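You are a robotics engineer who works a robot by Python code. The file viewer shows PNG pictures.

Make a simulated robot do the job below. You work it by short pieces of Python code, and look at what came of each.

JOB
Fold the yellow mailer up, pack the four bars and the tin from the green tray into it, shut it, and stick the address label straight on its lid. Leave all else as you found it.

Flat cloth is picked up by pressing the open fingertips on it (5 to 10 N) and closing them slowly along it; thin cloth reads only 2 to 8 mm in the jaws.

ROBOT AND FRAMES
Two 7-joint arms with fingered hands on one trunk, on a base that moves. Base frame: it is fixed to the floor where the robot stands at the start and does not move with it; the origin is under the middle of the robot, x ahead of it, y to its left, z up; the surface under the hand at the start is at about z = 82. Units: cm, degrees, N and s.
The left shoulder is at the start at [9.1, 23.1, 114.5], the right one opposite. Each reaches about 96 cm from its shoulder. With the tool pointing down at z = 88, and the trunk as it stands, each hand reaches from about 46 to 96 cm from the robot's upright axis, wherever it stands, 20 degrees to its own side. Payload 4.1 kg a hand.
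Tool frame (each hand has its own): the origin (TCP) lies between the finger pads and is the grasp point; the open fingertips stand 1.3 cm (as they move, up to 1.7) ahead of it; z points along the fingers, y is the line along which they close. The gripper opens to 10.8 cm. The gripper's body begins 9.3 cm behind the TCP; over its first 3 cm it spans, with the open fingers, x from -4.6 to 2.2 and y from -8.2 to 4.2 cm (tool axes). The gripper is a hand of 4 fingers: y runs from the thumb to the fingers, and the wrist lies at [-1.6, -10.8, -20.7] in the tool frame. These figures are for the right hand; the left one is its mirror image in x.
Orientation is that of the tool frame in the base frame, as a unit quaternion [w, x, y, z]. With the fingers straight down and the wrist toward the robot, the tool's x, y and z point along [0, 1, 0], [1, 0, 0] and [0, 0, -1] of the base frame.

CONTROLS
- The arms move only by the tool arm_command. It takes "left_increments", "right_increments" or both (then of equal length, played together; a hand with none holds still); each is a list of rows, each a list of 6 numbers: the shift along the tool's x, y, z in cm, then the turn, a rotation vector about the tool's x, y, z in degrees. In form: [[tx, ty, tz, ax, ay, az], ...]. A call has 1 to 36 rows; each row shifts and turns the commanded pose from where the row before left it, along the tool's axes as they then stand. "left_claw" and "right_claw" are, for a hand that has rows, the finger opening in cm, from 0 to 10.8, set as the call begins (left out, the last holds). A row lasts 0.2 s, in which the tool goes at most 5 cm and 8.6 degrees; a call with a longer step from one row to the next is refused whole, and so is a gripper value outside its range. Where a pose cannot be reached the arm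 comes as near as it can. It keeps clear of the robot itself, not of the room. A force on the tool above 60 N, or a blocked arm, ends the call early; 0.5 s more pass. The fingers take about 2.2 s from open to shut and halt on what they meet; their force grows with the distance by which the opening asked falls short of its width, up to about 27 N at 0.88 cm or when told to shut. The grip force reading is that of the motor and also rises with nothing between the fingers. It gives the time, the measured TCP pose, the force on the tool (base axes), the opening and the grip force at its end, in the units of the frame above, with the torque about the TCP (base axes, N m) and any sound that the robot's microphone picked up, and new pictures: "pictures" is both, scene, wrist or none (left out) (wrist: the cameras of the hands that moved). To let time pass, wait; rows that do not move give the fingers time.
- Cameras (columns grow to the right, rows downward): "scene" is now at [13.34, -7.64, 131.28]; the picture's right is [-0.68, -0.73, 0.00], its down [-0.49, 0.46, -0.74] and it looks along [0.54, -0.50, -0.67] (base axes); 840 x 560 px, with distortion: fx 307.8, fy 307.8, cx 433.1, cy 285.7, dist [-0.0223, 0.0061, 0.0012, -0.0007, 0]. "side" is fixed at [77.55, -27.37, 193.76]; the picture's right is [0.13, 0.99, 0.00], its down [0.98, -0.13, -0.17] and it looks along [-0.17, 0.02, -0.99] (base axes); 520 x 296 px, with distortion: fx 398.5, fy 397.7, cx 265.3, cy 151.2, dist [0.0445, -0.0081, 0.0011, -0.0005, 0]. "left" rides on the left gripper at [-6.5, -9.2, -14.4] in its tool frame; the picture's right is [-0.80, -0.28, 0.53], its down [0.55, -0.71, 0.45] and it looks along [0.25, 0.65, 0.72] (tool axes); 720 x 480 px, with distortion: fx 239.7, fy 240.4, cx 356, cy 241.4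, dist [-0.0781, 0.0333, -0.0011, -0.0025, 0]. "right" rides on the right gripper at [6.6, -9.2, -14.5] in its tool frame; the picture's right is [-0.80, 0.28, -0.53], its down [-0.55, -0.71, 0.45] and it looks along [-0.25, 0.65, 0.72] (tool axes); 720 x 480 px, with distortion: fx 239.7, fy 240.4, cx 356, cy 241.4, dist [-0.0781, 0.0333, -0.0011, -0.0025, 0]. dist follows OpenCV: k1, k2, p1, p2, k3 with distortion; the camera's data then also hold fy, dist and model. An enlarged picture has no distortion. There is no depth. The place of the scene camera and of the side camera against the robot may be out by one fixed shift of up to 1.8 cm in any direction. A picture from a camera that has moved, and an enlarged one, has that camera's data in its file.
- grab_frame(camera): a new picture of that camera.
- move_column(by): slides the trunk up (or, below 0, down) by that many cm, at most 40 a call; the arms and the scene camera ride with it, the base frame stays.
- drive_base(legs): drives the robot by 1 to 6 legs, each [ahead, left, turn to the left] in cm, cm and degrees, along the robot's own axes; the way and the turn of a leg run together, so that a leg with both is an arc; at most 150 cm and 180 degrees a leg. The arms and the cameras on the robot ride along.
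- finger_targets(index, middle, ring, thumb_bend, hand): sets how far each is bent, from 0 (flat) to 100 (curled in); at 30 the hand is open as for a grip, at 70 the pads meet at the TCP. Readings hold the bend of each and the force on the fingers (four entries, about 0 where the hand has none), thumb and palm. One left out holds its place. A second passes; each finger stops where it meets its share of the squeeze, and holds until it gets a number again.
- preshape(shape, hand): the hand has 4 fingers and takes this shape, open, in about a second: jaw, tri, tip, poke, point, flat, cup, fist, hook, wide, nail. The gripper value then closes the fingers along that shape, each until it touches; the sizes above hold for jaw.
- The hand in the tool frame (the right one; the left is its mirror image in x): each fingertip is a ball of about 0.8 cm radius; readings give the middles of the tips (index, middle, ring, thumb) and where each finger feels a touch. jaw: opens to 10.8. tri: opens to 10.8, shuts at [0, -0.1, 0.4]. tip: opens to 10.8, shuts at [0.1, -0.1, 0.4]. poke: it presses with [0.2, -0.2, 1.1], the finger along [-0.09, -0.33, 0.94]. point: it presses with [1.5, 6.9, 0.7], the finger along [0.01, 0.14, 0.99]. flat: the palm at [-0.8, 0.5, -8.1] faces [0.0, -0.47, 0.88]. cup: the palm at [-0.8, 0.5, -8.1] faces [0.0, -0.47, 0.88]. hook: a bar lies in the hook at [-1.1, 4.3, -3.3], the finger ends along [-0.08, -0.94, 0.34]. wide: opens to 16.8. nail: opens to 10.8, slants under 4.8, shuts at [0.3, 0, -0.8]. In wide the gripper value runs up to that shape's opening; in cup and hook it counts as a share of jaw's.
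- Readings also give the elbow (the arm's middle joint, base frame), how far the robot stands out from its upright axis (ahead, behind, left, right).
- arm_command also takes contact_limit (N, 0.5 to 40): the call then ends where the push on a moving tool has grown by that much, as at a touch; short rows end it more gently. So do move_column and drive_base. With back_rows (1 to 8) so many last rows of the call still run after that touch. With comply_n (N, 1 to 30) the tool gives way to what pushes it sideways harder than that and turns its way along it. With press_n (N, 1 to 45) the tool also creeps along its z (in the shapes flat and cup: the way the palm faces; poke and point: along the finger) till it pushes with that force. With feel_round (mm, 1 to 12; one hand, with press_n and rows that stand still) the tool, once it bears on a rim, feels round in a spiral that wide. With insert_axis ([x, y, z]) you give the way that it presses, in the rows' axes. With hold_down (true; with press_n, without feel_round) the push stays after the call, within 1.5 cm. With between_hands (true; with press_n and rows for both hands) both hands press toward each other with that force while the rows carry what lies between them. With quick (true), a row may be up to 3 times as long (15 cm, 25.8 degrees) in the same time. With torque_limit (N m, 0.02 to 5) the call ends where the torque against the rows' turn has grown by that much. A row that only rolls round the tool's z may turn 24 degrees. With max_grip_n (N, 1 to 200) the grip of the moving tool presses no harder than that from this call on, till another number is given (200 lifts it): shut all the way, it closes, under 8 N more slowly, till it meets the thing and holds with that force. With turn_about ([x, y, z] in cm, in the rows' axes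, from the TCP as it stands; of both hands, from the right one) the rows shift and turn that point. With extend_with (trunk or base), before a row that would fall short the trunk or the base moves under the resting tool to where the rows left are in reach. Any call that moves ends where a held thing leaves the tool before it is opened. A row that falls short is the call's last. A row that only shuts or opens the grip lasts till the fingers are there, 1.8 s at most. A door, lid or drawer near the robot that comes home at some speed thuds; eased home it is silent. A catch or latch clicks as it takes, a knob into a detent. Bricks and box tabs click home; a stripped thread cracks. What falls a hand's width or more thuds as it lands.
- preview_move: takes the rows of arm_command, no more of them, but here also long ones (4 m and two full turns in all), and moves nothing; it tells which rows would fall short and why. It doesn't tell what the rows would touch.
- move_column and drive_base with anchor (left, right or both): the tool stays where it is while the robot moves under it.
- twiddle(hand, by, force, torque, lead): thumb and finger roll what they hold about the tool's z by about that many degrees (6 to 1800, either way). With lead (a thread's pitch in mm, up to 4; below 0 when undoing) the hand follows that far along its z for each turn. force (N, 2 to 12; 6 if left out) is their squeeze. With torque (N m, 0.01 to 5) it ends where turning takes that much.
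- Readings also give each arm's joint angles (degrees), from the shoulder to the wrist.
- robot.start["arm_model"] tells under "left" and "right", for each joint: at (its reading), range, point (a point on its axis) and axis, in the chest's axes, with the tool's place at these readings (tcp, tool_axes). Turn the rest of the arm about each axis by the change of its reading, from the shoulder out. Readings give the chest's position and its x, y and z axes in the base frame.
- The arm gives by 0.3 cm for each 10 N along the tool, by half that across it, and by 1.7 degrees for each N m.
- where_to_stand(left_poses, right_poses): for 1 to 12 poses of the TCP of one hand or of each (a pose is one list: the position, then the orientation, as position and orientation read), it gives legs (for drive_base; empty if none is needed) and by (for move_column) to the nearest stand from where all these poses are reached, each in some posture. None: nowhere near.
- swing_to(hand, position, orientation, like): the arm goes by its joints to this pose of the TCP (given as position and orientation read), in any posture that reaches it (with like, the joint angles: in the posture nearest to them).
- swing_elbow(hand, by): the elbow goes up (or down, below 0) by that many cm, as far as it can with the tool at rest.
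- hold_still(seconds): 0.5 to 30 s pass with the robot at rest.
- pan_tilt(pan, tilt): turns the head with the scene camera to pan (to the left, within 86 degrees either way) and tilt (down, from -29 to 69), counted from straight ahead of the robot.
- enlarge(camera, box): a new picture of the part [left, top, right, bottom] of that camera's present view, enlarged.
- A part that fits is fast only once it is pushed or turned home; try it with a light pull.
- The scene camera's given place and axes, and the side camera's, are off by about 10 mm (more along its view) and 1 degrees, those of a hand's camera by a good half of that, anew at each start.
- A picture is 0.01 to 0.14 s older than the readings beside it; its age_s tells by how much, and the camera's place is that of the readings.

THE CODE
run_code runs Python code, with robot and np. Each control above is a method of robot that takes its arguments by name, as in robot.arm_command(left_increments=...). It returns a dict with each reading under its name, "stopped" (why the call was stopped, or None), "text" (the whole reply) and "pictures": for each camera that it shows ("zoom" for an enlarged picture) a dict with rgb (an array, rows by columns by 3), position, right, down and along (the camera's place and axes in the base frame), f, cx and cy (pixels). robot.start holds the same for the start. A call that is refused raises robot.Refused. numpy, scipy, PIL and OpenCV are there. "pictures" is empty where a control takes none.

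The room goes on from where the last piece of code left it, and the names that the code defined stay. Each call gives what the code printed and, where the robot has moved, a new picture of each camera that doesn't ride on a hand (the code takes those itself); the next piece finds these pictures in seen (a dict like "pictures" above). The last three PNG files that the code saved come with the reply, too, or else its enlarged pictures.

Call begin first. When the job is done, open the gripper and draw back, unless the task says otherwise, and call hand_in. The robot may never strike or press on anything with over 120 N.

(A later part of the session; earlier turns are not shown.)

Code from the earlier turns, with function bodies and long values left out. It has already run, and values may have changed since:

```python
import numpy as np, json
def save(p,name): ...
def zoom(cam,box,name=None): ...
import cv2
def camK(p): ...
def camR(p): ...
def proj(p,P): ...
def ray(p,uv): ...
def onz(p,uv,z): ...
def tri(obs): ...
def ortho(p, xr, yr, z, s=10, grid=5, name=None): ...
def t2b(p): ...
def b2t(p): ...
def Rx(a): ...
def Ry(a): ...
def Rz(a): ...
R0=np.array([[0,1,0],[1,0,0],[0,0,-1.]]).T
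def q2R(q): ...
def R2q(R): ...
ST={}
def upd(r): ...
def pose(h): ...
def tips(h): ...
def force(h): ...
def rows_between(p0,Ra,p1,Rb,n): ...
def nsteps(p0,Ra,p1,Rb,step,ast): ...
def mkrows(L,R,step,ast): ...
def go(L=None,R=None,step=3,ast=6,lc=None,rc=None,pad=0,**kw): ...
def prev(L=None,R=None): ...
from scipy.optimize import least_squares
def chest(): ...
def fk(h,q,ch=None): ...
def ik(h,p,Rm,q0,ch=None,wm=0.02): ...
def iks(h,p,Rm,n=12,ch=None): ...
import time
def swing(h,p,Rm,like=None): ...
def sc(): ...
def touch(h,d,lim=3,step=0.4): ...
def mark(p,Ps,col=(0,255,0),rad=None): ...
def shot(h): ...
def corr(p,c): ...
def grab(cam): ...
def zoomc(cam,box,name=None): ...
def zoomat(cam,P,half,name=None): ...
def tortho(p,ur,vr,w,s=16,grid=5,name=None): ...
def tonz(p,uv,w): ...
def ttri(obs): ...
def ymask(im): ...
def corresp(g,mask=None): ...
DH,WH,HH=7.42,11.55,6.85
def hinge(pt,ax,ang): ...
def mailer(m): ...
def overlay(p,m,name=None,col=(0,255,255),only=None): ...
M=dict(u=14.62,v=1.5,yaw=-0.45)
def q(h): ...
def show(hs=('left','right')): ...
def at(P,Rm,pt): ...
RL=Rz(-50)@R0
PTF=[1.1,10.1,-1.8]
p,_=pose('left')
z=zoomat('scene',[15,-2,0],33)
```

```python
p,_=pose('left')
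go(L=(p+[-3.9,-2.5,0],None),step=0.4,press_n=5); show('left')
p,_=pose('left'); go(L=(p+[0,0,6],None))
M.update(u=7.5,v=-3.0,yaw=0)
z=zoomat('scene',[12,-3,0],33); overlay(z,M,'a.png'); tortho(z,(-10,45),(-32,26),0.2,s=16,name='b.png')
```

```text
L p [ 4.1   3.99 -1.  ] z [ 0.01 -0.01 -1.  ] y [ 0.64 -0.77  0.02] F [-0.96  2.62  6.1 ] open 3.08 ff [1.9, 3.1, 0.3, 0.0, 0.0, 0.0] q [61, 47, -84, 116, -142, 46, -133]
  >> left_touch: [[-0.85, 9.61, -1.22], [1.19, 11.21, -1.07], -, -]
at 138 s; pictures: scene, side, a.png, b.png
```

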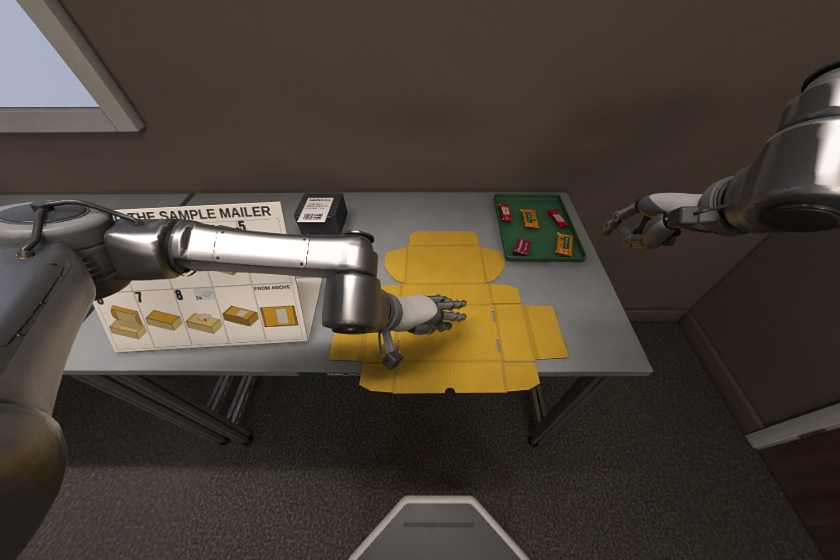

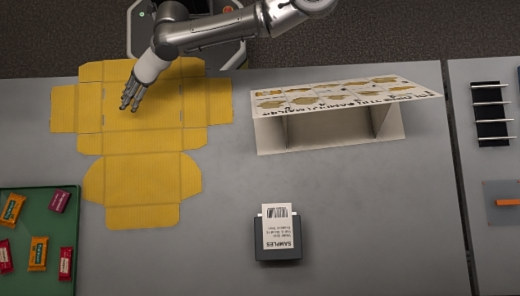

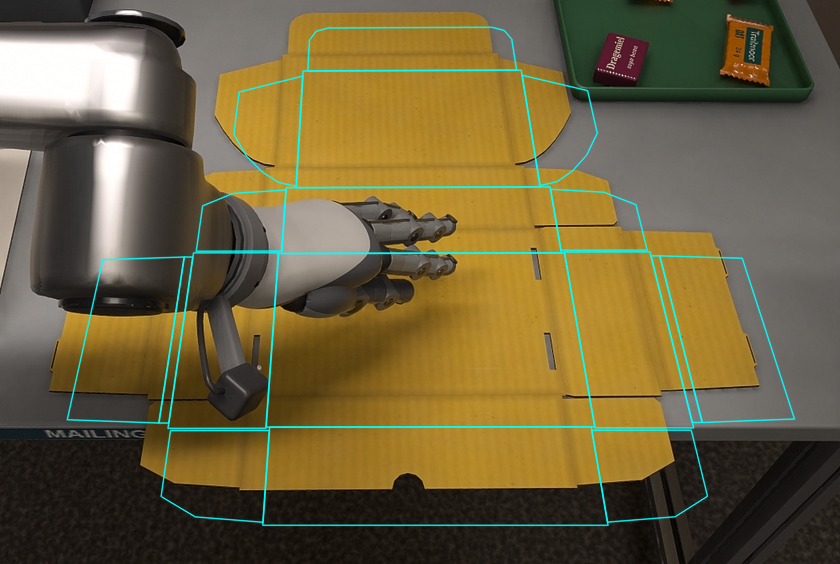

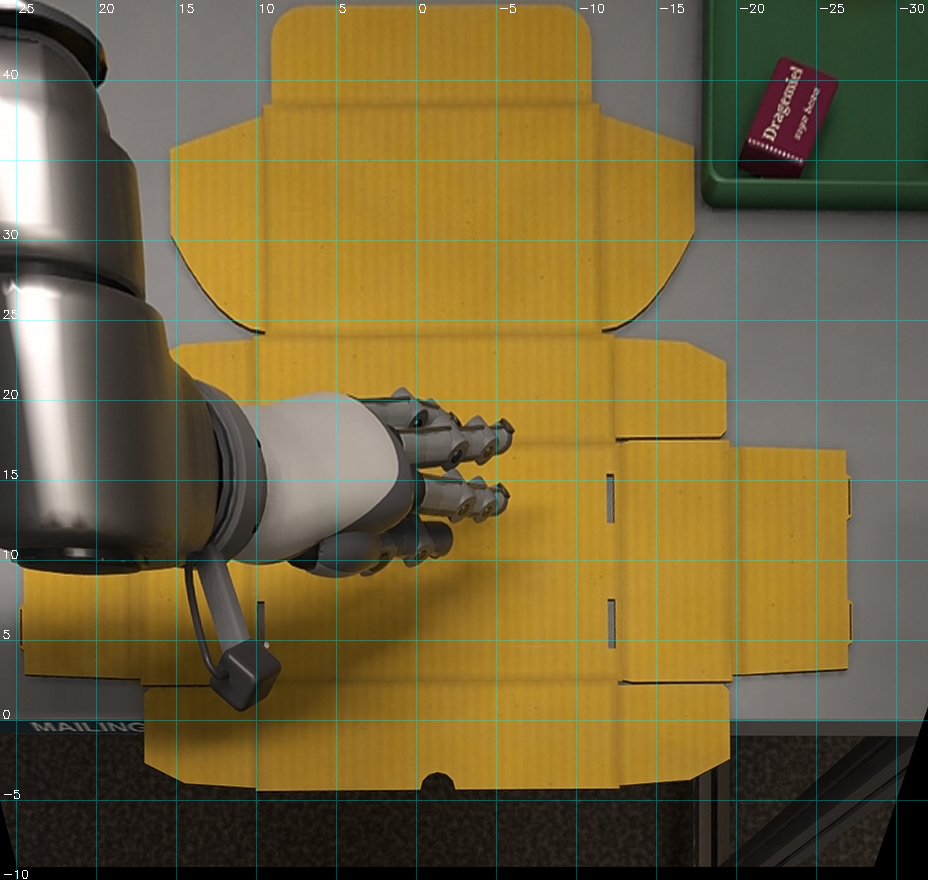

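```python
M.update(u=9.85,v=-1.2,yaw=0.3)
p,_=pose('left'); go(L=(p+[6,-3,8],None))
r=upd(robot.drive_base(legs=[[-13,-1,0]])); print(r['stopped'],ST['robot x, y, heading'],chest()[0])
upd(robot.preshape(shape='poke',hand='left')); upd(robot.preshape(shape='flat',hand='right'))
upd(robot.hold_still(seconds=0.5)); show(); print(ST['right_fingertips'])
z=zoomat('scene',[12,-3,0],33); overlay(z,M,'a.png')
RR=Rz(10)@R0; PTR=[-1.2,11.2,-1.7]
print(prev(R=[at([-8,-8,15],RR,PTR),at([-7,-4,-1.5],RR,PTR),at([-2.8,-4,-1.3],RR,PTR),at([0,-4,5],RR,PTR),at([6,-4,4],RR,PTR)]))
```

```text
None [-24.94, -49.55, -5.5] [-55.07  -0.77  41.9 ]
L p [-2.94 -0.05 12.78] z [-0.  0. -1.] y [ 0.64 -0.77 -0.  ] F [ 0.14 -0.39  0.3 ] open 0.03 ff [0.0, 0.1, 0.0, 0.0, 0.0, 0.1] q [78, 48, -80, 111, -118, 48, -142]
R p [ -5.07 -30.96  25.07] z [ 0.  0. -1.] y [1. 0. 0.] F [ 0.91 -0.01 -0.6 ] open 10.39 ff [0.0, 0.0, 0.1, 0.1, 0.0, 0.0] q [121, 91, -123, 128, -112, 49, -111]
  >> left_mean force: [-0.16, 0.3, 0.04]
  >> right_mean force: [0.09, 0.05, 0.17]
[[1.35, 10.4, -2.75], [-1.15, 11.53, -2.03], [-3.49, 10.46, -2.51], [1.36, 5.4, -3.01]]
right hand would fall short: row 2, 3, 4, 5 (row 2: joint 4 at its end (1 is at the shoulder); short by 4.8 cm and 2.0 degrees; another posture of the arm reaches the last pose; with extend_with the robot looks for a place from which the rows are in reach)
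right fingertips at the last pose, as now bent (base frame): [[34.6, -56.9, 87.1], [35.9, -59.3, 86.5], [35.1, -61.7, 87.0], [29.6, -57.2, 87.4]]
at 144 s; pictures: scene, side, a.png
```

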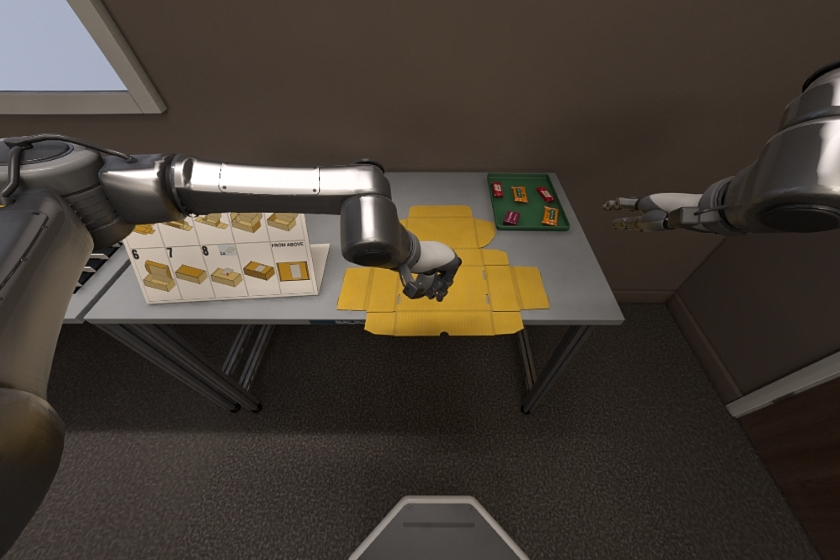

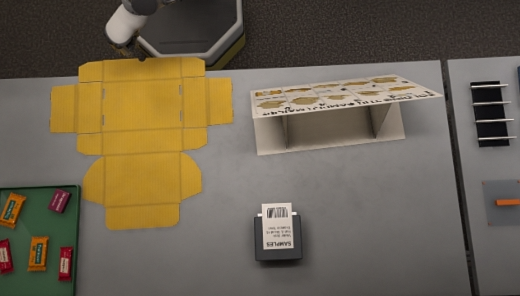

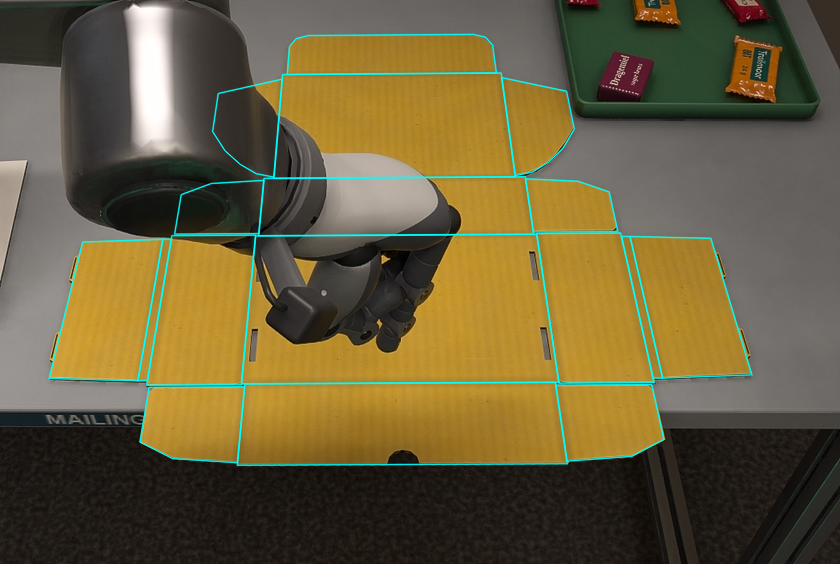

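```python
PPK={'left':[-0.2,0.35,0.4],'right':[0.2,0.35,0.4]}
RL=Rz(-45)@R0
go(L=[at([13.5,-1,8],RL,PPK['left']),at([13.5,-1,2],RL,PPK['left'])])
touch('left',[0,0,-2],3)
go(L=(None,None),pad=5,press_n=10,hold_down=True); show('left'); print(tips('left'))
PTR=[-1.15,11.5,-2.0]
for yw in(30,45):
  RR=Rz(yw)@R0
  print(prev(R=[at([-6,-8,15],RR,PTR),at([-6,-2,-1.5],RR,PTR),at([-2.8,-2,-1.3],RR,PTR),at([0,-2,5],RR,PTR),at([6,-2,4],RR,PTR)]))
```

```text
L p [13.33 -0.5   1.51] z [ 0.   -0.01 -1.  ] y [ 0.71 -0.71  0.01] F [ 0.13 -0.29 10.5 ] open 0.03 ff [10.9, 0.1, 0.1, 0.0, 0.0, 0.0] q [71, 34, -84, 69, -101, 33, -172]
  >> left_mean force: [0.31, -0.99, 8.45]
  >> left_still pressing with: 10
  >> left_touch: [[-0.51, 0.36, 1.23], -, -, -]
  >> right_mean force: [-0.28, -0.03, -0.22]
[[13.13 -0.71  1.26]
 [13.74  0.55  6.55]
 [14.58  1.99  7.37]
 [12.59 -0.54  5.97]]
right hand would fall short: row 3 (row 3: joint 4 at its end (1 is at the shoulder); short by 1.7 cm and 2.0 degrees; another posture of the arm reaches the last pose; with extend_with the robot looks for a place from which the rows are in reach)
right fingertips at the last pose, as now bent (base frame): [[33.9, -55.4, 86.6], [35.9, -57.2, 86.0], [35.9, -59.8, 86.5], [29.3, -57.4, 86.9]]
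every row is in reach
right fingertips at the last pose, as now bent (base frame): [[33.5, -56.0, 86.6], [35.9, -57.3, 86.0], [36.6, -59.7, 86.5], [29.6, -59.1, 86.9]]
at 149 s; pictures: scene, side
```

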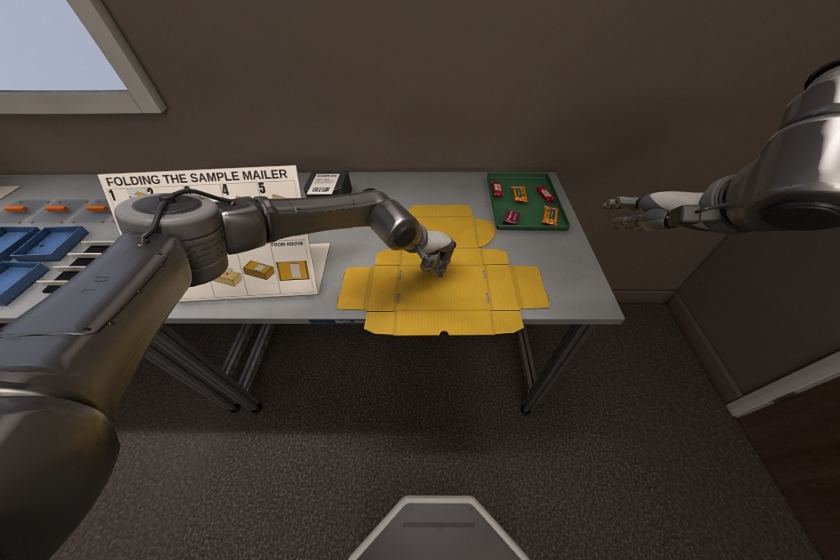

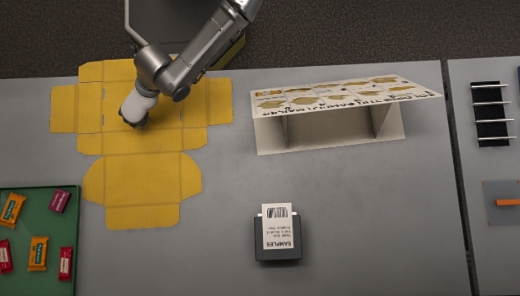

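```python
RR=Rz(45)@R0; PTR=[-2.3,11.0,-2.25]
def Farc(th,r=5.2,off=0.95,v=-3.5):
    t=np.radians(th); cu=M['u']-DH
    return np.array([cu-r*np.cos(t)-off*np.sin(t), v, 0.1+r*np.sin(t)-off*np.cos(t)])
go(R=[at([-7,-8,15],RR,PTR),at([-7.2,-3.5,-1.7],RR,PTR)]); show('right'); print(tips('right'))
go(R=at([-2.8,-3.5,-1.7],RR,PTR),step=1,contact_limit=4); show('right')
z=zoomat('scene',[5,-3,0],22,'a.png')
for th in(15,30,45,60):
    go(R=at(Farc(th),RR,PTR),step=0.8,pad=3); print(th,force('right'),ST.get('right_mean force'),ST['right_finger forces'],force('left'))
show()
M['F']=60
z=zoomat('scene',[5,-3,0],28); overlay(z,M,'b.png')
```

```text
R p [-16.82  -9.7   -3.98] z [-0.   -0.01 -1.  ] y [ 0.71  0.71 -0.01] F [-0.43  0.26 -0.1 ] open 10.39 ff [0.0, 0.0, 0.0, 0.1, 0.0, 0.0] q [67, 50, -102, 130, -162, 53, -104]
  >> left_still pressing with: 10
  >> left_touch: [[-0.51, 0.39, 1.18], -, -, -]
[[-10.4   -1.38  -1.31]
 [ -7.83  -2.36  -2.03]
 [ -6.94  -4.77  -1.53]
 [-13.94  -4.9   -1.01]]
R p [-13.8   -9.59  -3.85] z [-0.  0. -1.] y [0.71 0.71 0.  ] F [-0.63  1.24 -0.5 ] open 10.39 ff [0.0, 0.0, 1.2, 0.0, 0.1, 0.0] q [69, 51, -102, 126, -160, 48, -105]
  >> left_still pressing with: 10
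  >> left_touch: [[-0.57, 0.52, 1.26], -, -, -]
  >> right_touch: [-, -, [-3.94, 9.99, -4.05], -]
  >> stopped in row 4 (right hand): the force on the tool changed by as much as was asked; the commanded pose now lies on the row's line, as far along as the tool got
15 [-4.19 -2.33 -2.4 ] [-5.69, -1.02, -2.11] [0.0, 0.0, 5.5, 0.0, 0.0, 0.0] [2.94 0.8  9.2 ]
30 [-3.26 -0.53 -3.2 ] [-3.92, -0.09, -2.77] [0.0, 0.1, 4.5, 0.0, 0.0, 0.1] [ 1.    2.11 10.5 ]
45 [-2.93 -1.9  -3.1 ] [-3.0, -1.34, -3.42] [0.0, 0.0, 4.3, 0.0, 0.0, 0.0] [-0.15  2.5  12.  ]
60 [-3.57 -0.46 -3.2 ] [-3.41, 0.45, -3.29] [0.0, 0.0, 4.3, 0.1, 0.0, 0.0] [ 2.28  1.33 10.8 ]
L p [13.42 -0.47  1.84] z [ 0.   -0.01 -1.  ] y [ 0.71 -0.71  0.01] F [ 2.28  1.33 10.8 ] open 0.03 ff [11.5, 0.0, 0.0, 0.1, 0.0, 0.0] q [72, 35, -84, 70, -101, 34, -171]
R p [-10.55  -9.78   1.86] z [ 0. -0. -1.] y [0.71 0.71 0.  ] F [-3.57 -0.46 -3.2 ] open 10.39 ff [0.0, 0.0, 4.3, 0.1, 0.0, 0.0] q [79, 54, -102, 126, -149, 44, -108]
  >> left_mean force: [2.37, 2.0, 11.69]
  >> left_still pressing with: 10
  >> left_touch: [[-0.57, 0.65, 1.37], -, -, -]
  >> right_mean force: [-3.41, 0.45, -3.29]
  >> right_touch: [-, -, [-4.04, 10.89, -3.31], -]
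at 161 s; pictures: scene, side, a.png, b.png
```

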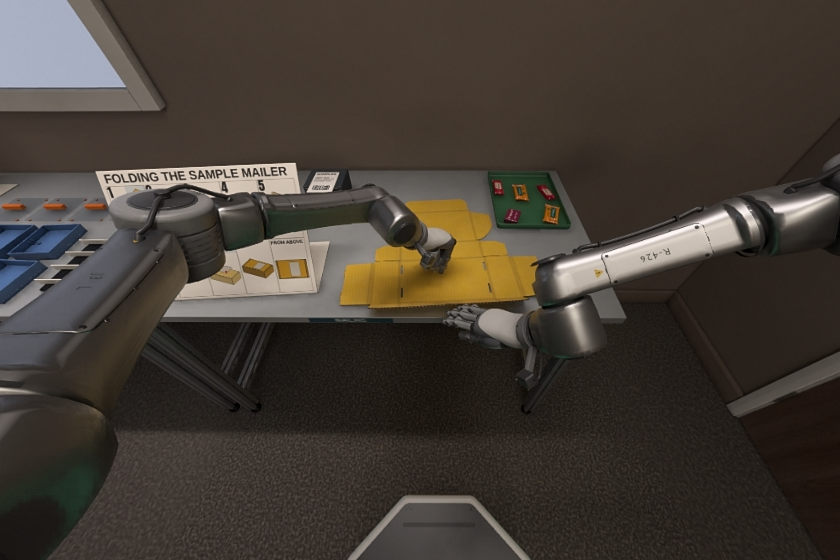

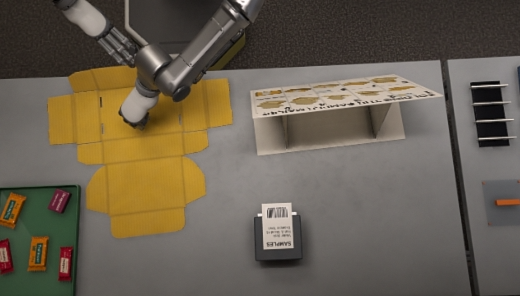

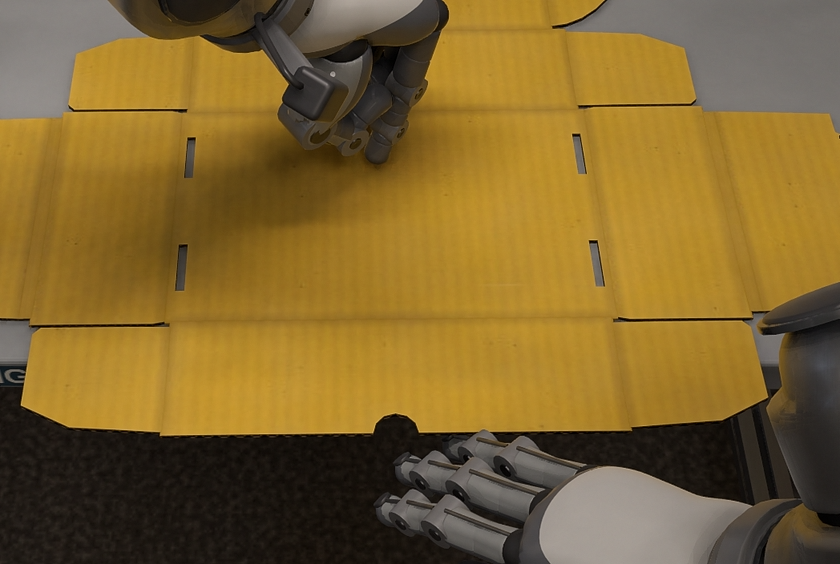

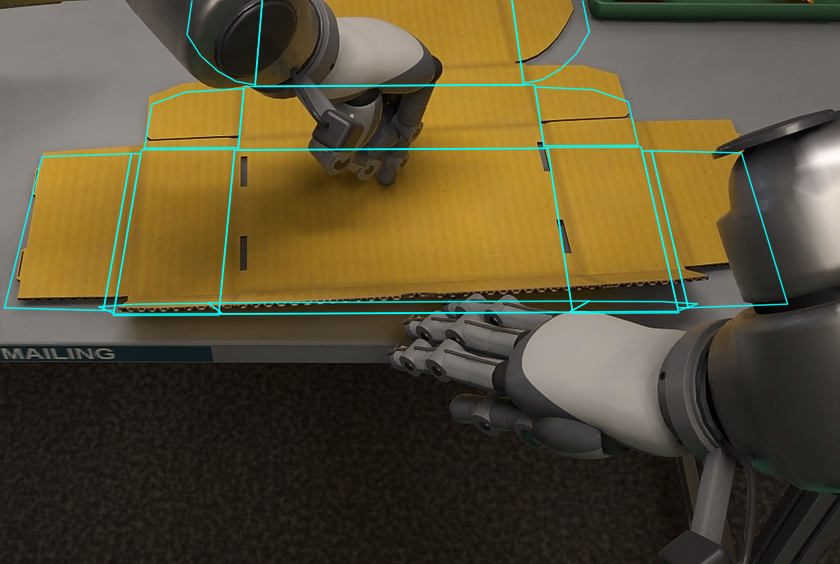

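```python
zs=zoomat('side',[10,-2,0],32); zr=grab('right')
p,_=pose('right')
go(R=(p+[-4,-1,-3],None),step=1,pad=3); show()
z=zoomat('scene',[8,-3,0],30); zs2=zoomat('side',[12,-2,0],32); zr2=grab('right')
save(z,'a.png'); save(np.hstack([zr['rgb'],zr2['rgb']]),'b.png'); save(np.hstack([zs['rgb'],zs2['rgb']]),'c.png')
```

```text
L p [13.51 -0.46  1.42] z [ 0.   -0.01 -1.  ] y [ 0.71 -0.71  0.01] F [ 2.15 -1.39 11.5 ] open 0.03 ff [10.9, 0.0, 0.0, 0.0, 0.0, 0.0] q [71, 34, -84, 70, -101, 34, -172]
R p [-14.24 -10.7   -0.98] z [ 0.01  0.01 -1.  ] y [0.71 0.7  0.01] F [-0.52 -0.86  0.4 ] open 10.39 ff [0.0, 0.1, 0.1, 0.0, 0.1, 0.0] q [71, 54, -101, 130, -158, 49, -106]
  >> left_mean force: [1.55, -0.67, 9.69]
  >> left_still pressing with: 10
  >> left_touch: [[-0.47, 0.38, 1.18], -, -, -]
  >> right_mean force: [-0.17, -0.04, -0.19]
at 164 s; pictures: scene, side, a.png, b.png, c.png
```

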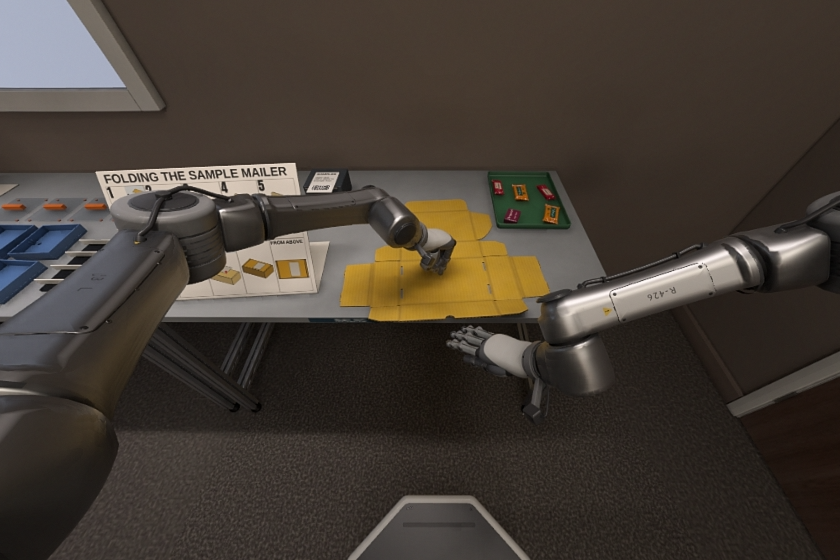

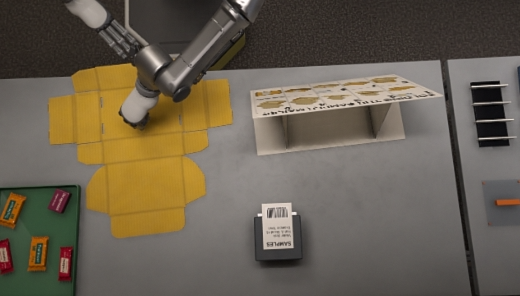

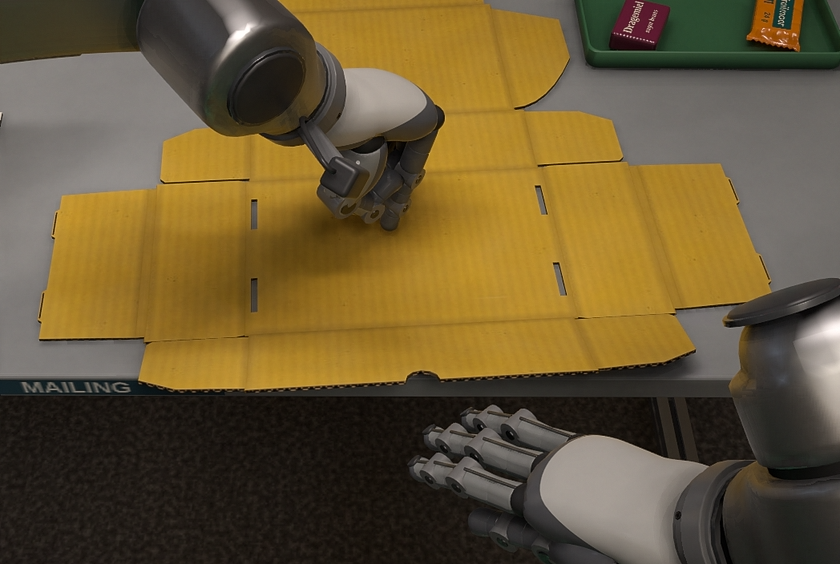

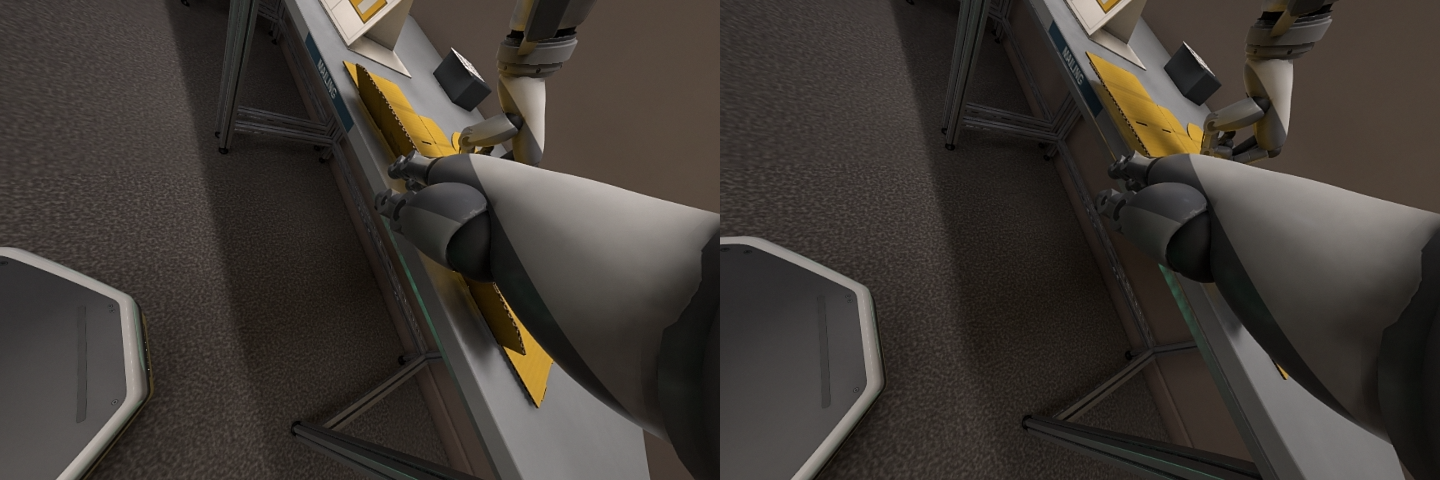

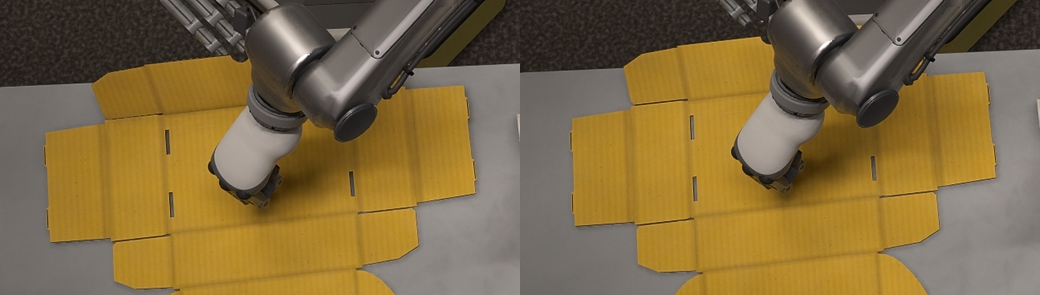

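```python
def fit(m,keys,obs,verbose=True):
    def f(x):
        mm=dict(m); mm.update(zip(keys,x)); P=mailer(mm); e=[]
        for p,n,i,uv in obs:
            X=t2b(P[n][i]); d=(X-p['position'])@p['along']; e+=list((proj(p,X)[0]-uv)*d/p['f'])
        return np.r_[e,1e-4*(x-x0)]
    x0=np.array([m.get(k,0.) for k in keys],float)
    s=least_squares(f,x0); mm=dict(m); mm.update({k:round(float(v),2) for k,v in zip(keys,s.x)})
    if verbose: print({k:mm[k] for k in keys},'maxres',np.abs(s.fun).max().round(2))
    return mm
# edge-based refinement
CREASE={'base':[0,1,2,3],'F':[3,0,2],'B':[3,0,1,2],'L':[0,1,2,3],'T':[7],'Fl':[4],'Fr':[4],'Bl':[4],'Br':[4],'Wl':[6],'Wr':[6],'Sl':[3,1],'Sr':[3,1],'Pl':[1,3],'Pr':[1,3],'Il':[3],'Ir':[3]}
def edge_samples(m,names=None):
    Ps=mailer(m); A=[];D=[]
    for n,P in Ps.items():
        if names and n not in names: continue
        for i in range(len(P)):
            if i in CREASE[n]: continue
            a,b=P[i],P[(i+1)%len(P)]; k=max(1,int(round(np.linalg.norm(b-a)/0.8+1e-3)))
            t=((np.arange(k)+.5)/k)[:,None]; A.append(a+(b-a)*t); D.append(np.tile((b-a)/np.linalg.norm(b-a),(k,1)))
    return np.vstack(A),np.vstack(D),Ps
def visible(p,A,Ps):
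    c=b2t(p['position']); vis=np.ones(len(A),bool)
    for n,P in Ps.items():
        nn=np.cross(P[1]-P[0],P[-1]-P[0]); nn/=np.linalg.norm(nn)+1e-9
        den=(A-c)@nn; t=((P[0]-c)@nn)/np.where(np.abs(den)<1e-6,1e-6,den)
        X=c+(A-c)*t[:,None]; ins=(t>0)&((1-t)*np.linalg.norm(A-c,axis=1)>0.5)
        sg=np.array([np.cross(P[(i+1)%len(P)]-P[i],X-P[i])@nn for i in range(len(P))])
        vis&=~(ins&((sg>0).all(0)|(sg<0).all(0)))
    return vis
from scipy.ndimage import map_coordinates
from scipy.optimize import minimize
def autofit(m,keys,pics,names=None,scales=(0.6,0.3,0.12),verbose=True):
    m=dict(m)
    for sc_ in scales:
        G=[]
        A,D,Ps=edge_samples(m,names)
        for p in pics:
            im=p['rgb'].astype(np.float32); y=np.clip((im[...,0]-im[...,2])/90,0,1.3)
            d=(t2b([m['u'],m['v'],0])-p['position'])@p['along']; sg=max(0.8,sc_*p['f']/d)
            yb=cv2.GaussianBlur(y,(0,0),sg); gy,gx=np.gradient(yb); G.append((p,gx*sg*2.5,gy*sg*2.5,visible(p,A,Ps)))
        unit=np.array([0.3 if k in('u','v','w') else(1 if k in('yaw','pitch','roll') else 3) for k in keys]); x0=np.array([m.get(k,0.) for k in keys])
        def cost(x):
            mm=dict(m); mm.update(zip(keys,x0+x*unit)); A,D,_=edge_samples(mm,names); c=0
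            for p,gx,gy,vis in G:
                uv=proj(p,t2b(A[vis])); t=proj(p,t2b(A[vis]+0.1*D[vis]))-uv; t/=np.linalg.norm(t,axis=1,keepdims=True)+1e-9
                a=map_coordinates(gx,[uv[:,1],uv[:,0]],order=1); b=map_coordinates(gy,[uv[:,1],uv[:,0]],order=1)
                c-=np.tanh(1.5*np.abs(-a*t[:,1]+b*t[:,0])).sum()
            return c+0.02*(x@x)
        s=minimize(cost,np.zeros(len(keys)),method='BFGS',options=dict(eps=0.03,maxiter=12,gtol=0.05))
        m.update({k:round(float(v),2) for k,v in zip(keys,x0+s.x*unit)})
    if verbose: print({k:m[k] for k in keys})
    return m
M=fit(M,['u','v','yaw','F'],[(z,'Il',1,(39,339)),(z,'Il',2,(62,195)),(z,'Ir',2,(721,164)),(z,'F',1,(245,388)),(z,'F',2,(591,368))])
t=time.time(); M2=autofit(M,['u','v','yaw','F'],[z,zs2]); print(time.time()-t)
overlay(z,M2,'a.png'); overlay(zs2,M2,'b.png')
M3=autofit(dict(M,F=45,pitch=3,w=0.4),['u','v','yaw','F','pitch','w'],[zs,zr]); overlay(zs,M3,'c.png')
```

```text
{'u': 11.75, 'v': -1.58, 'yaw': 3.63, 'F': 23.6} maxres 0.32
{'u': 11.74, 'v': -1.64, 'yaw': 3.92, 'F': 22.52}
6.039182662963867
{'u': 11.85, 'v': -1.66, 'yaw': 3.92, 'F': 46.45, 'pitch': 1.06, 'w': 0.4}
at 164 s; pictures: a.png, b.png, c.png
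```

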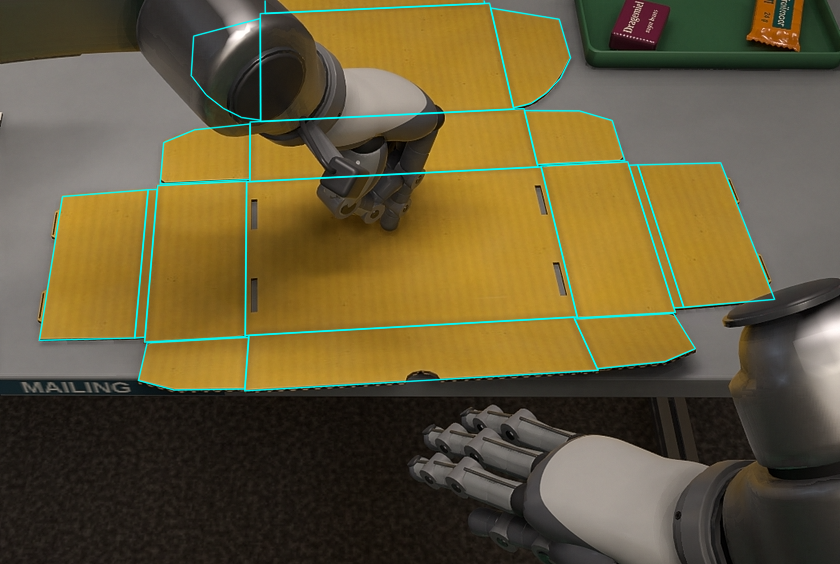

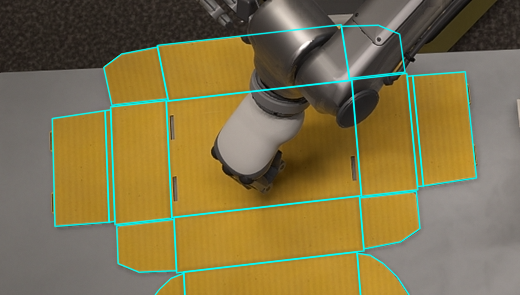

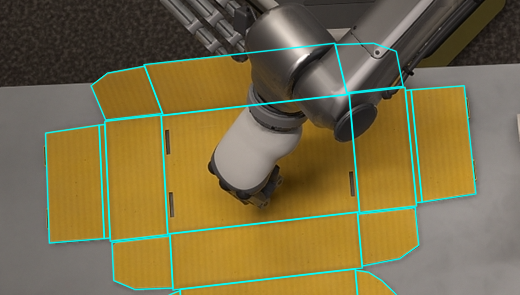

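```python
M=M2
def ppt(m,n,a,b,off=0):
    mailer(m); return (mailer.T[n]@np.array([a,b,off,1.]))[:3]
def ori(yaw,pitch=0,roll=0): return Rz(yaw)@Ry(-pitch)@Rx(roll)@R0
go(L=(None,None),pad=6,press_n=22,hold_down=True); show('left')
RR=ori(32,8); PTR=[-2.3,11.0,-2.25]
def fp(th,r=4.9,b=0.3,off=-1.15): return ppt(dict(M,F=th),'F',-DH-r,b,off)
print(fp(22),fp(60),fp(90),fp(120))
path=[at(fp(22,7.5,off=-2.5),RR,PTR),at(fp(25,5.6,off=-1.8),RR,PTR)]+[at(fp(t),RR,PTR) for t in(40,60,80,100,120)]
print(prev(R=path))
go(R=path[:2],step=1.5); show('right')
for th in(40,55,70,85,100):
    go(R=at(fp(th),RR,PTR),step=0.8,pad=2); print(th,force('right'),ST['right_finger forces'],force('left'),pose('left')[0])
z=zoomat('scene',[8,-3,0],28); zs=zoomat('side',[12,-2,0],32)
M=autofit(dict(M,F=100),['u','v','yaw','F'],[z,zs]); overlay(z,M,'a.png'); overlay(zs,M,'b.png')
```

```text
L p [13.47 -0.42  1.41] z [ 0.01 -0.02 -1.  ] y [ 0.71 -0.71  0.02] F [ 3.46 -1.46 22.5 ] open 0.03 ff [22.1, 0.0, 0.0, 0.0, 0.1, 0.0] q [71, 35, -84, 70, -101, 33, -172]
  >> left_mean force: [2.32, -1.61, 20.58]
  >> left_still pressing with: 22
  >> left_touch: [[-0.47, 0.45, 1.11], -, -, -]
  >> right_mean force: [0.03, 0.22, -0.1]
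[-0.65 -2.19  0.97] [ 0.88 -2.08  3.87] [ 3.17 -1.93  5.1 ] [ 5.77 -1.75  5.02]
every row is in reach
right fingertips at the last pose, as now bent (base frame): [[33.3, -54.1, 87.2], [35.5, -55.9, 86.8], [35.6, -58.4, 87.2], [28.8, -56.3, 86.8]]
R p [-11.85  -6.03  -2.99] z [ 0.12  0.07 -0.99] y [0.84 0.53 0.14] F [ 0.24 -1.38 -1.3 ] open 10.39 ff [0.0, 0.0, 0.7, 0.0, 0.0, 0.0] q [16, 38, -43, 126, -162, 66, -150]
  >> left_still pressing with: 22
  >> left_touch: [[-0.54, 0.55, 1.1], -, -, -]
  >> right_touch: [-, -, [-3.83, 9.93, -4.22], -]
40 [-3.16 -0.52 -2.8 ] [0.0, 0.1, 3.3, 0.1, 0.0, 0.0] [ 2.01 -1.01 23.5 ] [13.47 -0.42  1.41]
55 [-2.88  0.62 -4.3 ] [0.0, 0.0, 5.2, 0.0, 0.0, 0.0] [ 2.03 -3.21 23.4 ] [13.48 -0.42  1.41]
70 [-3.87 -0.49 -3.7 ] [0.1, 0.0, 5.3, 0.0, 0.0, 0.1] [ 2.57 -1.55 22.5 ] [13.47 -0.42  1.41]
85 [-2.84 -0.79 -2.8 ] [0.1, 0.1, 5.0, 0.0, 0.1, 0.1] [ 1.83 -2.23 23.4 ] [13.47 -0.42  1.41]
100 [-2.73  0.13 -0.8 ] [0.0, 0.0, 4.4, 0.0, 0.1, 0.0] [ 2.16 -1.49 23.6 ] [13.47 -0.42  1.41]
{'u': 11.71, 'v': -1.62, 'yaw': 3.82, 'F': 101.64}
at 173 s; pictures: scene, side, a.png, b.png
```

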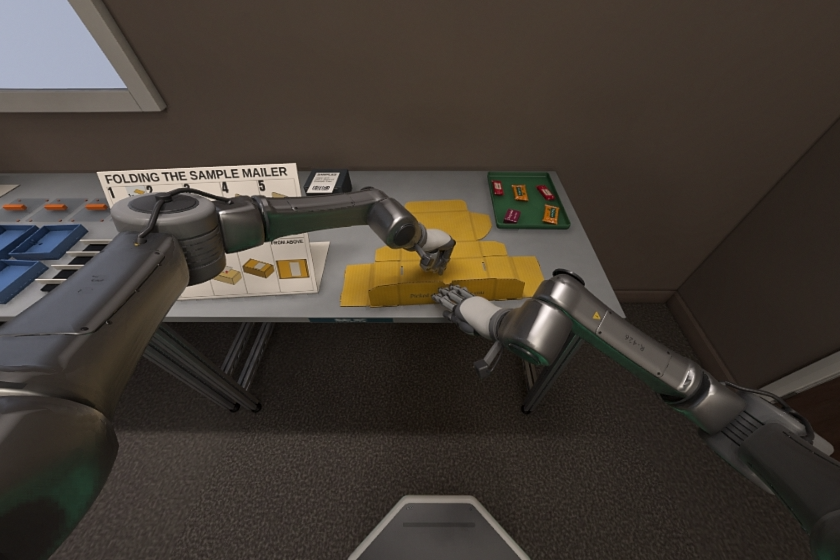

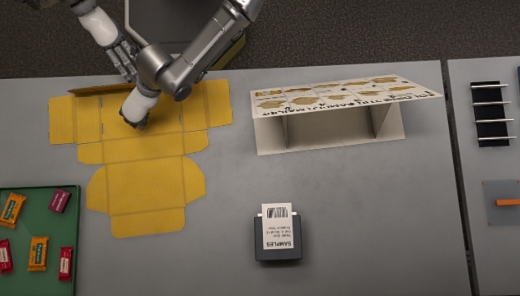

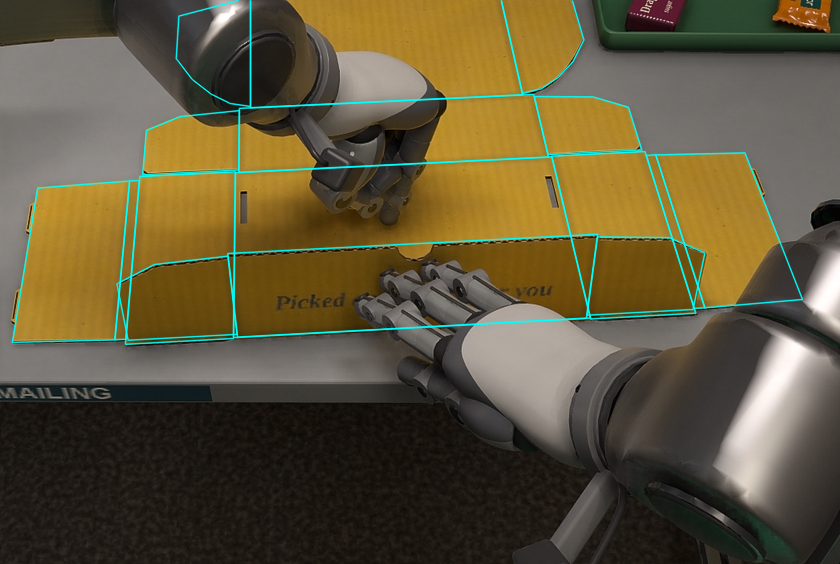

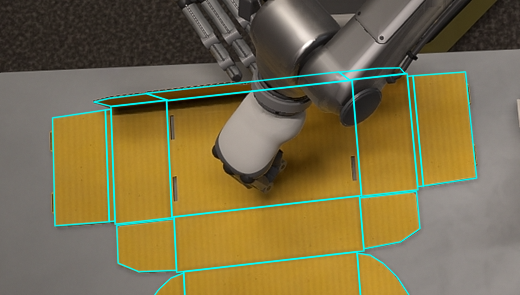

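```python
go(R=[at(fp(108),RR,PTR),at(fp(117),RR,PTR)],step=0.6,pad=4); show()
z=zoomat('scene',[8,-3,0],28); zs=zoomat('side',[12,-2,0],32)
Mx=autofit(dict(M,F=118),['F'],[z,zs],names=['F','Fl','Fr'])
p,_=pose('right'); go(R=(p+[-7,-2,2],None),step=1.0,pad=3)
z=zoomat('scene',[8,-3,0],28); zs=zoomat('side',[12,-2,0],32)
M=autofit(dict(M,F=90),['F'],[z,zs],names=['F','Fl','Fr']); overlay(z,M,'a.png'); overlay(zs,M,'b.png')
upd(robot.hold_still(seconds=8))
z=zoomat('scene',[8,-3,0],28); zs=zoomat('side',[12,-2,0],32)
M=autofit(dict(M),['F'],[z,zs],names=['F','Fl','Fr']); q('right')
```

```text
L p [13.47 -0.42  1.41] z [ 0.01 -0.02 -1.  ] y [ 0.71 -0.71  0.02] F [ 1.85 -1.42 21.7 ] open 0.03 ff [22.7, 0.0, 0.0, 0.0, 0.0, 0.0] q [71, 35, -84, 70, -101, 33, -172]
R p [-4.6  -5.41  1.45] z [ 0.12  0.08 -0.99] y [0.84 0.52 0.15] F [-3.02  0.1   1.4 ] open 10.39 ff [0.0, 2.5, 1.1, 0.0, 0.1, 0.0] q [28, 38, -42, 120, -153, 68, -148]
  >> left_mean force: [2.72, -1.9, 22.97]
  >> left_still pressing with: 22
  >> left_touch: [[-0.49, 0.41, 1.23], -, -, -]
  >> right_mean force: [-3.07, 0.01, 1.09]
  >> right_touch: [-, [-1.62, 12.36, -2.02], [-4.0, 11.36, -2.55], -]
{'F': 110.74}
{'F': 78.1}
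{'F': 78.03}
right q [23.7, 42.1, -41.3, 133.3, -154.8, 74.5, -143.9] elbow [-31.17 -47.55  15.13]
at 186 s; pictures: scene, side, a.png, b.png
```

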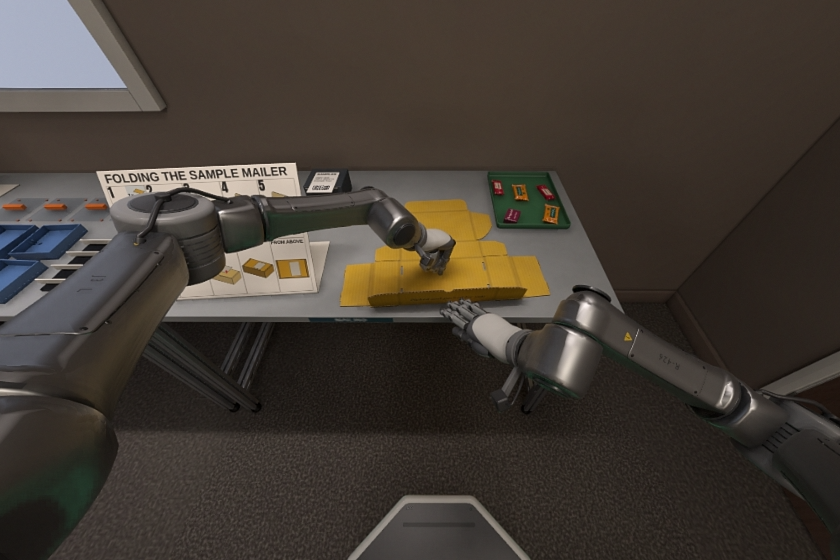

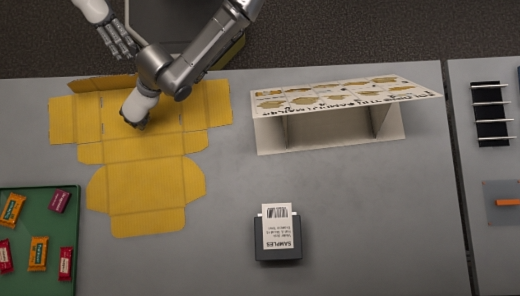

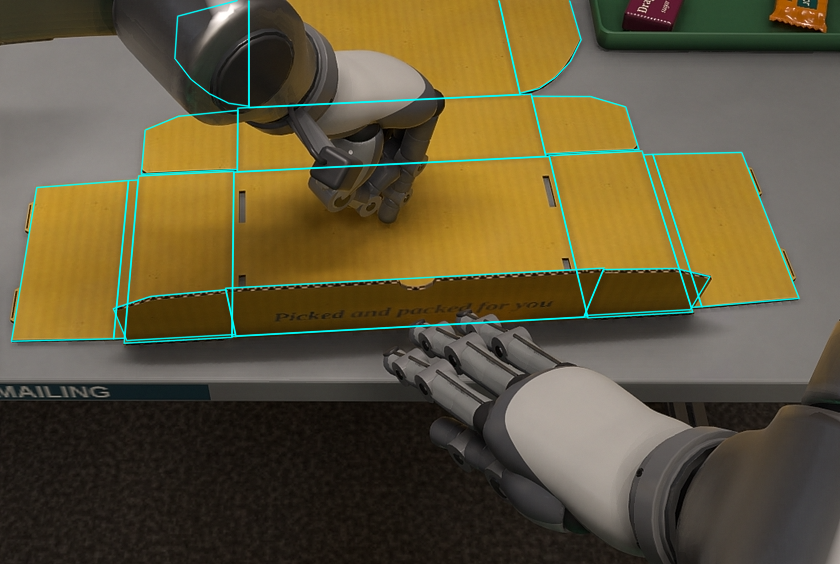

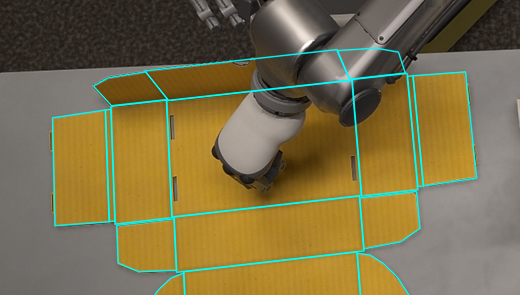

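```python
def look(keys,names=None,m=None,c=None,half=28,out=True,cams=()):
    global z,zs,M
    m=dict(M,**(m or {}))
    c=c if c is not None else [m['u'],m['v'],3]
    z=zoomat('scene',c,half); zs=zoomat('side',c,half+4)
    pics=[z,zs]+[grab(k) for k in cams]
    if keys: m=autofit(m,keys,pics,names=names)
    M=m
    if out:
        overlay(z,M,'a.png')
        save(np.hstack([cv2.resize(overlay(zs,M),None,fx=480/zs['rgb'].shape[0],fy=480/zs['rgb'].shape[0])]+[overlay(p,M) for p in pics[2:]]),'b.png')
RR=ori(32,0)
go(R=[at(fp(t,r=5.0),RR,PTR) for t in(70,90,110,122,131)],step=0.8,pad=3); show()
look(['F'],['F','Fl','Fr'],m={'F':126},out=False); overlay(z,M,'c.png')
go(R=[at(fp(t,r=5.0),RR,PTR) for t in(110,80,60)],step=1.0,pad=2)
look(['F'],['F','Fl','Fr'],m={'F':89})
```

```text
L p [13.24 -0.33  1.39] z [ 0.01 -0.02 -1.  ] y [ 0.71 -0.71  0.02] F [ 0.68 -0.74 23.3 ] open 0.03 ff [23.4, 0.0, 0.1, 0.1, 0.1, 0.0] q [71, 35, -84, 70, -101, 33, -172]
R p [-4.06 -5.5   2.54] z [ 0.01  0.   -1.  ] y [0.84 0.54 0.01] F [-5.22 -0.02  1.3 ] open 10.39 ff [0.0, 4.6, 0.1, 0.0, 0.1, 0.0] q [36, 38, -44, 115, -145, 74, -149]
  >> left_mean force: [0.87, -0.79, 23.51]
  >> left_still pressing with: 22
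  >> left_touch: [[-0.58, 0.41, 1.2], -, -, -]
  >> right_mean force: [-4.51, 0.01, 1.18]
  >> right_touch: [-, [-1.54, 12.21, -1.92], -, -]
{'F': 126.3}
{'F': 88.87}
at 192 s; pictures: scene, side, c.png, a.png, b.png
```

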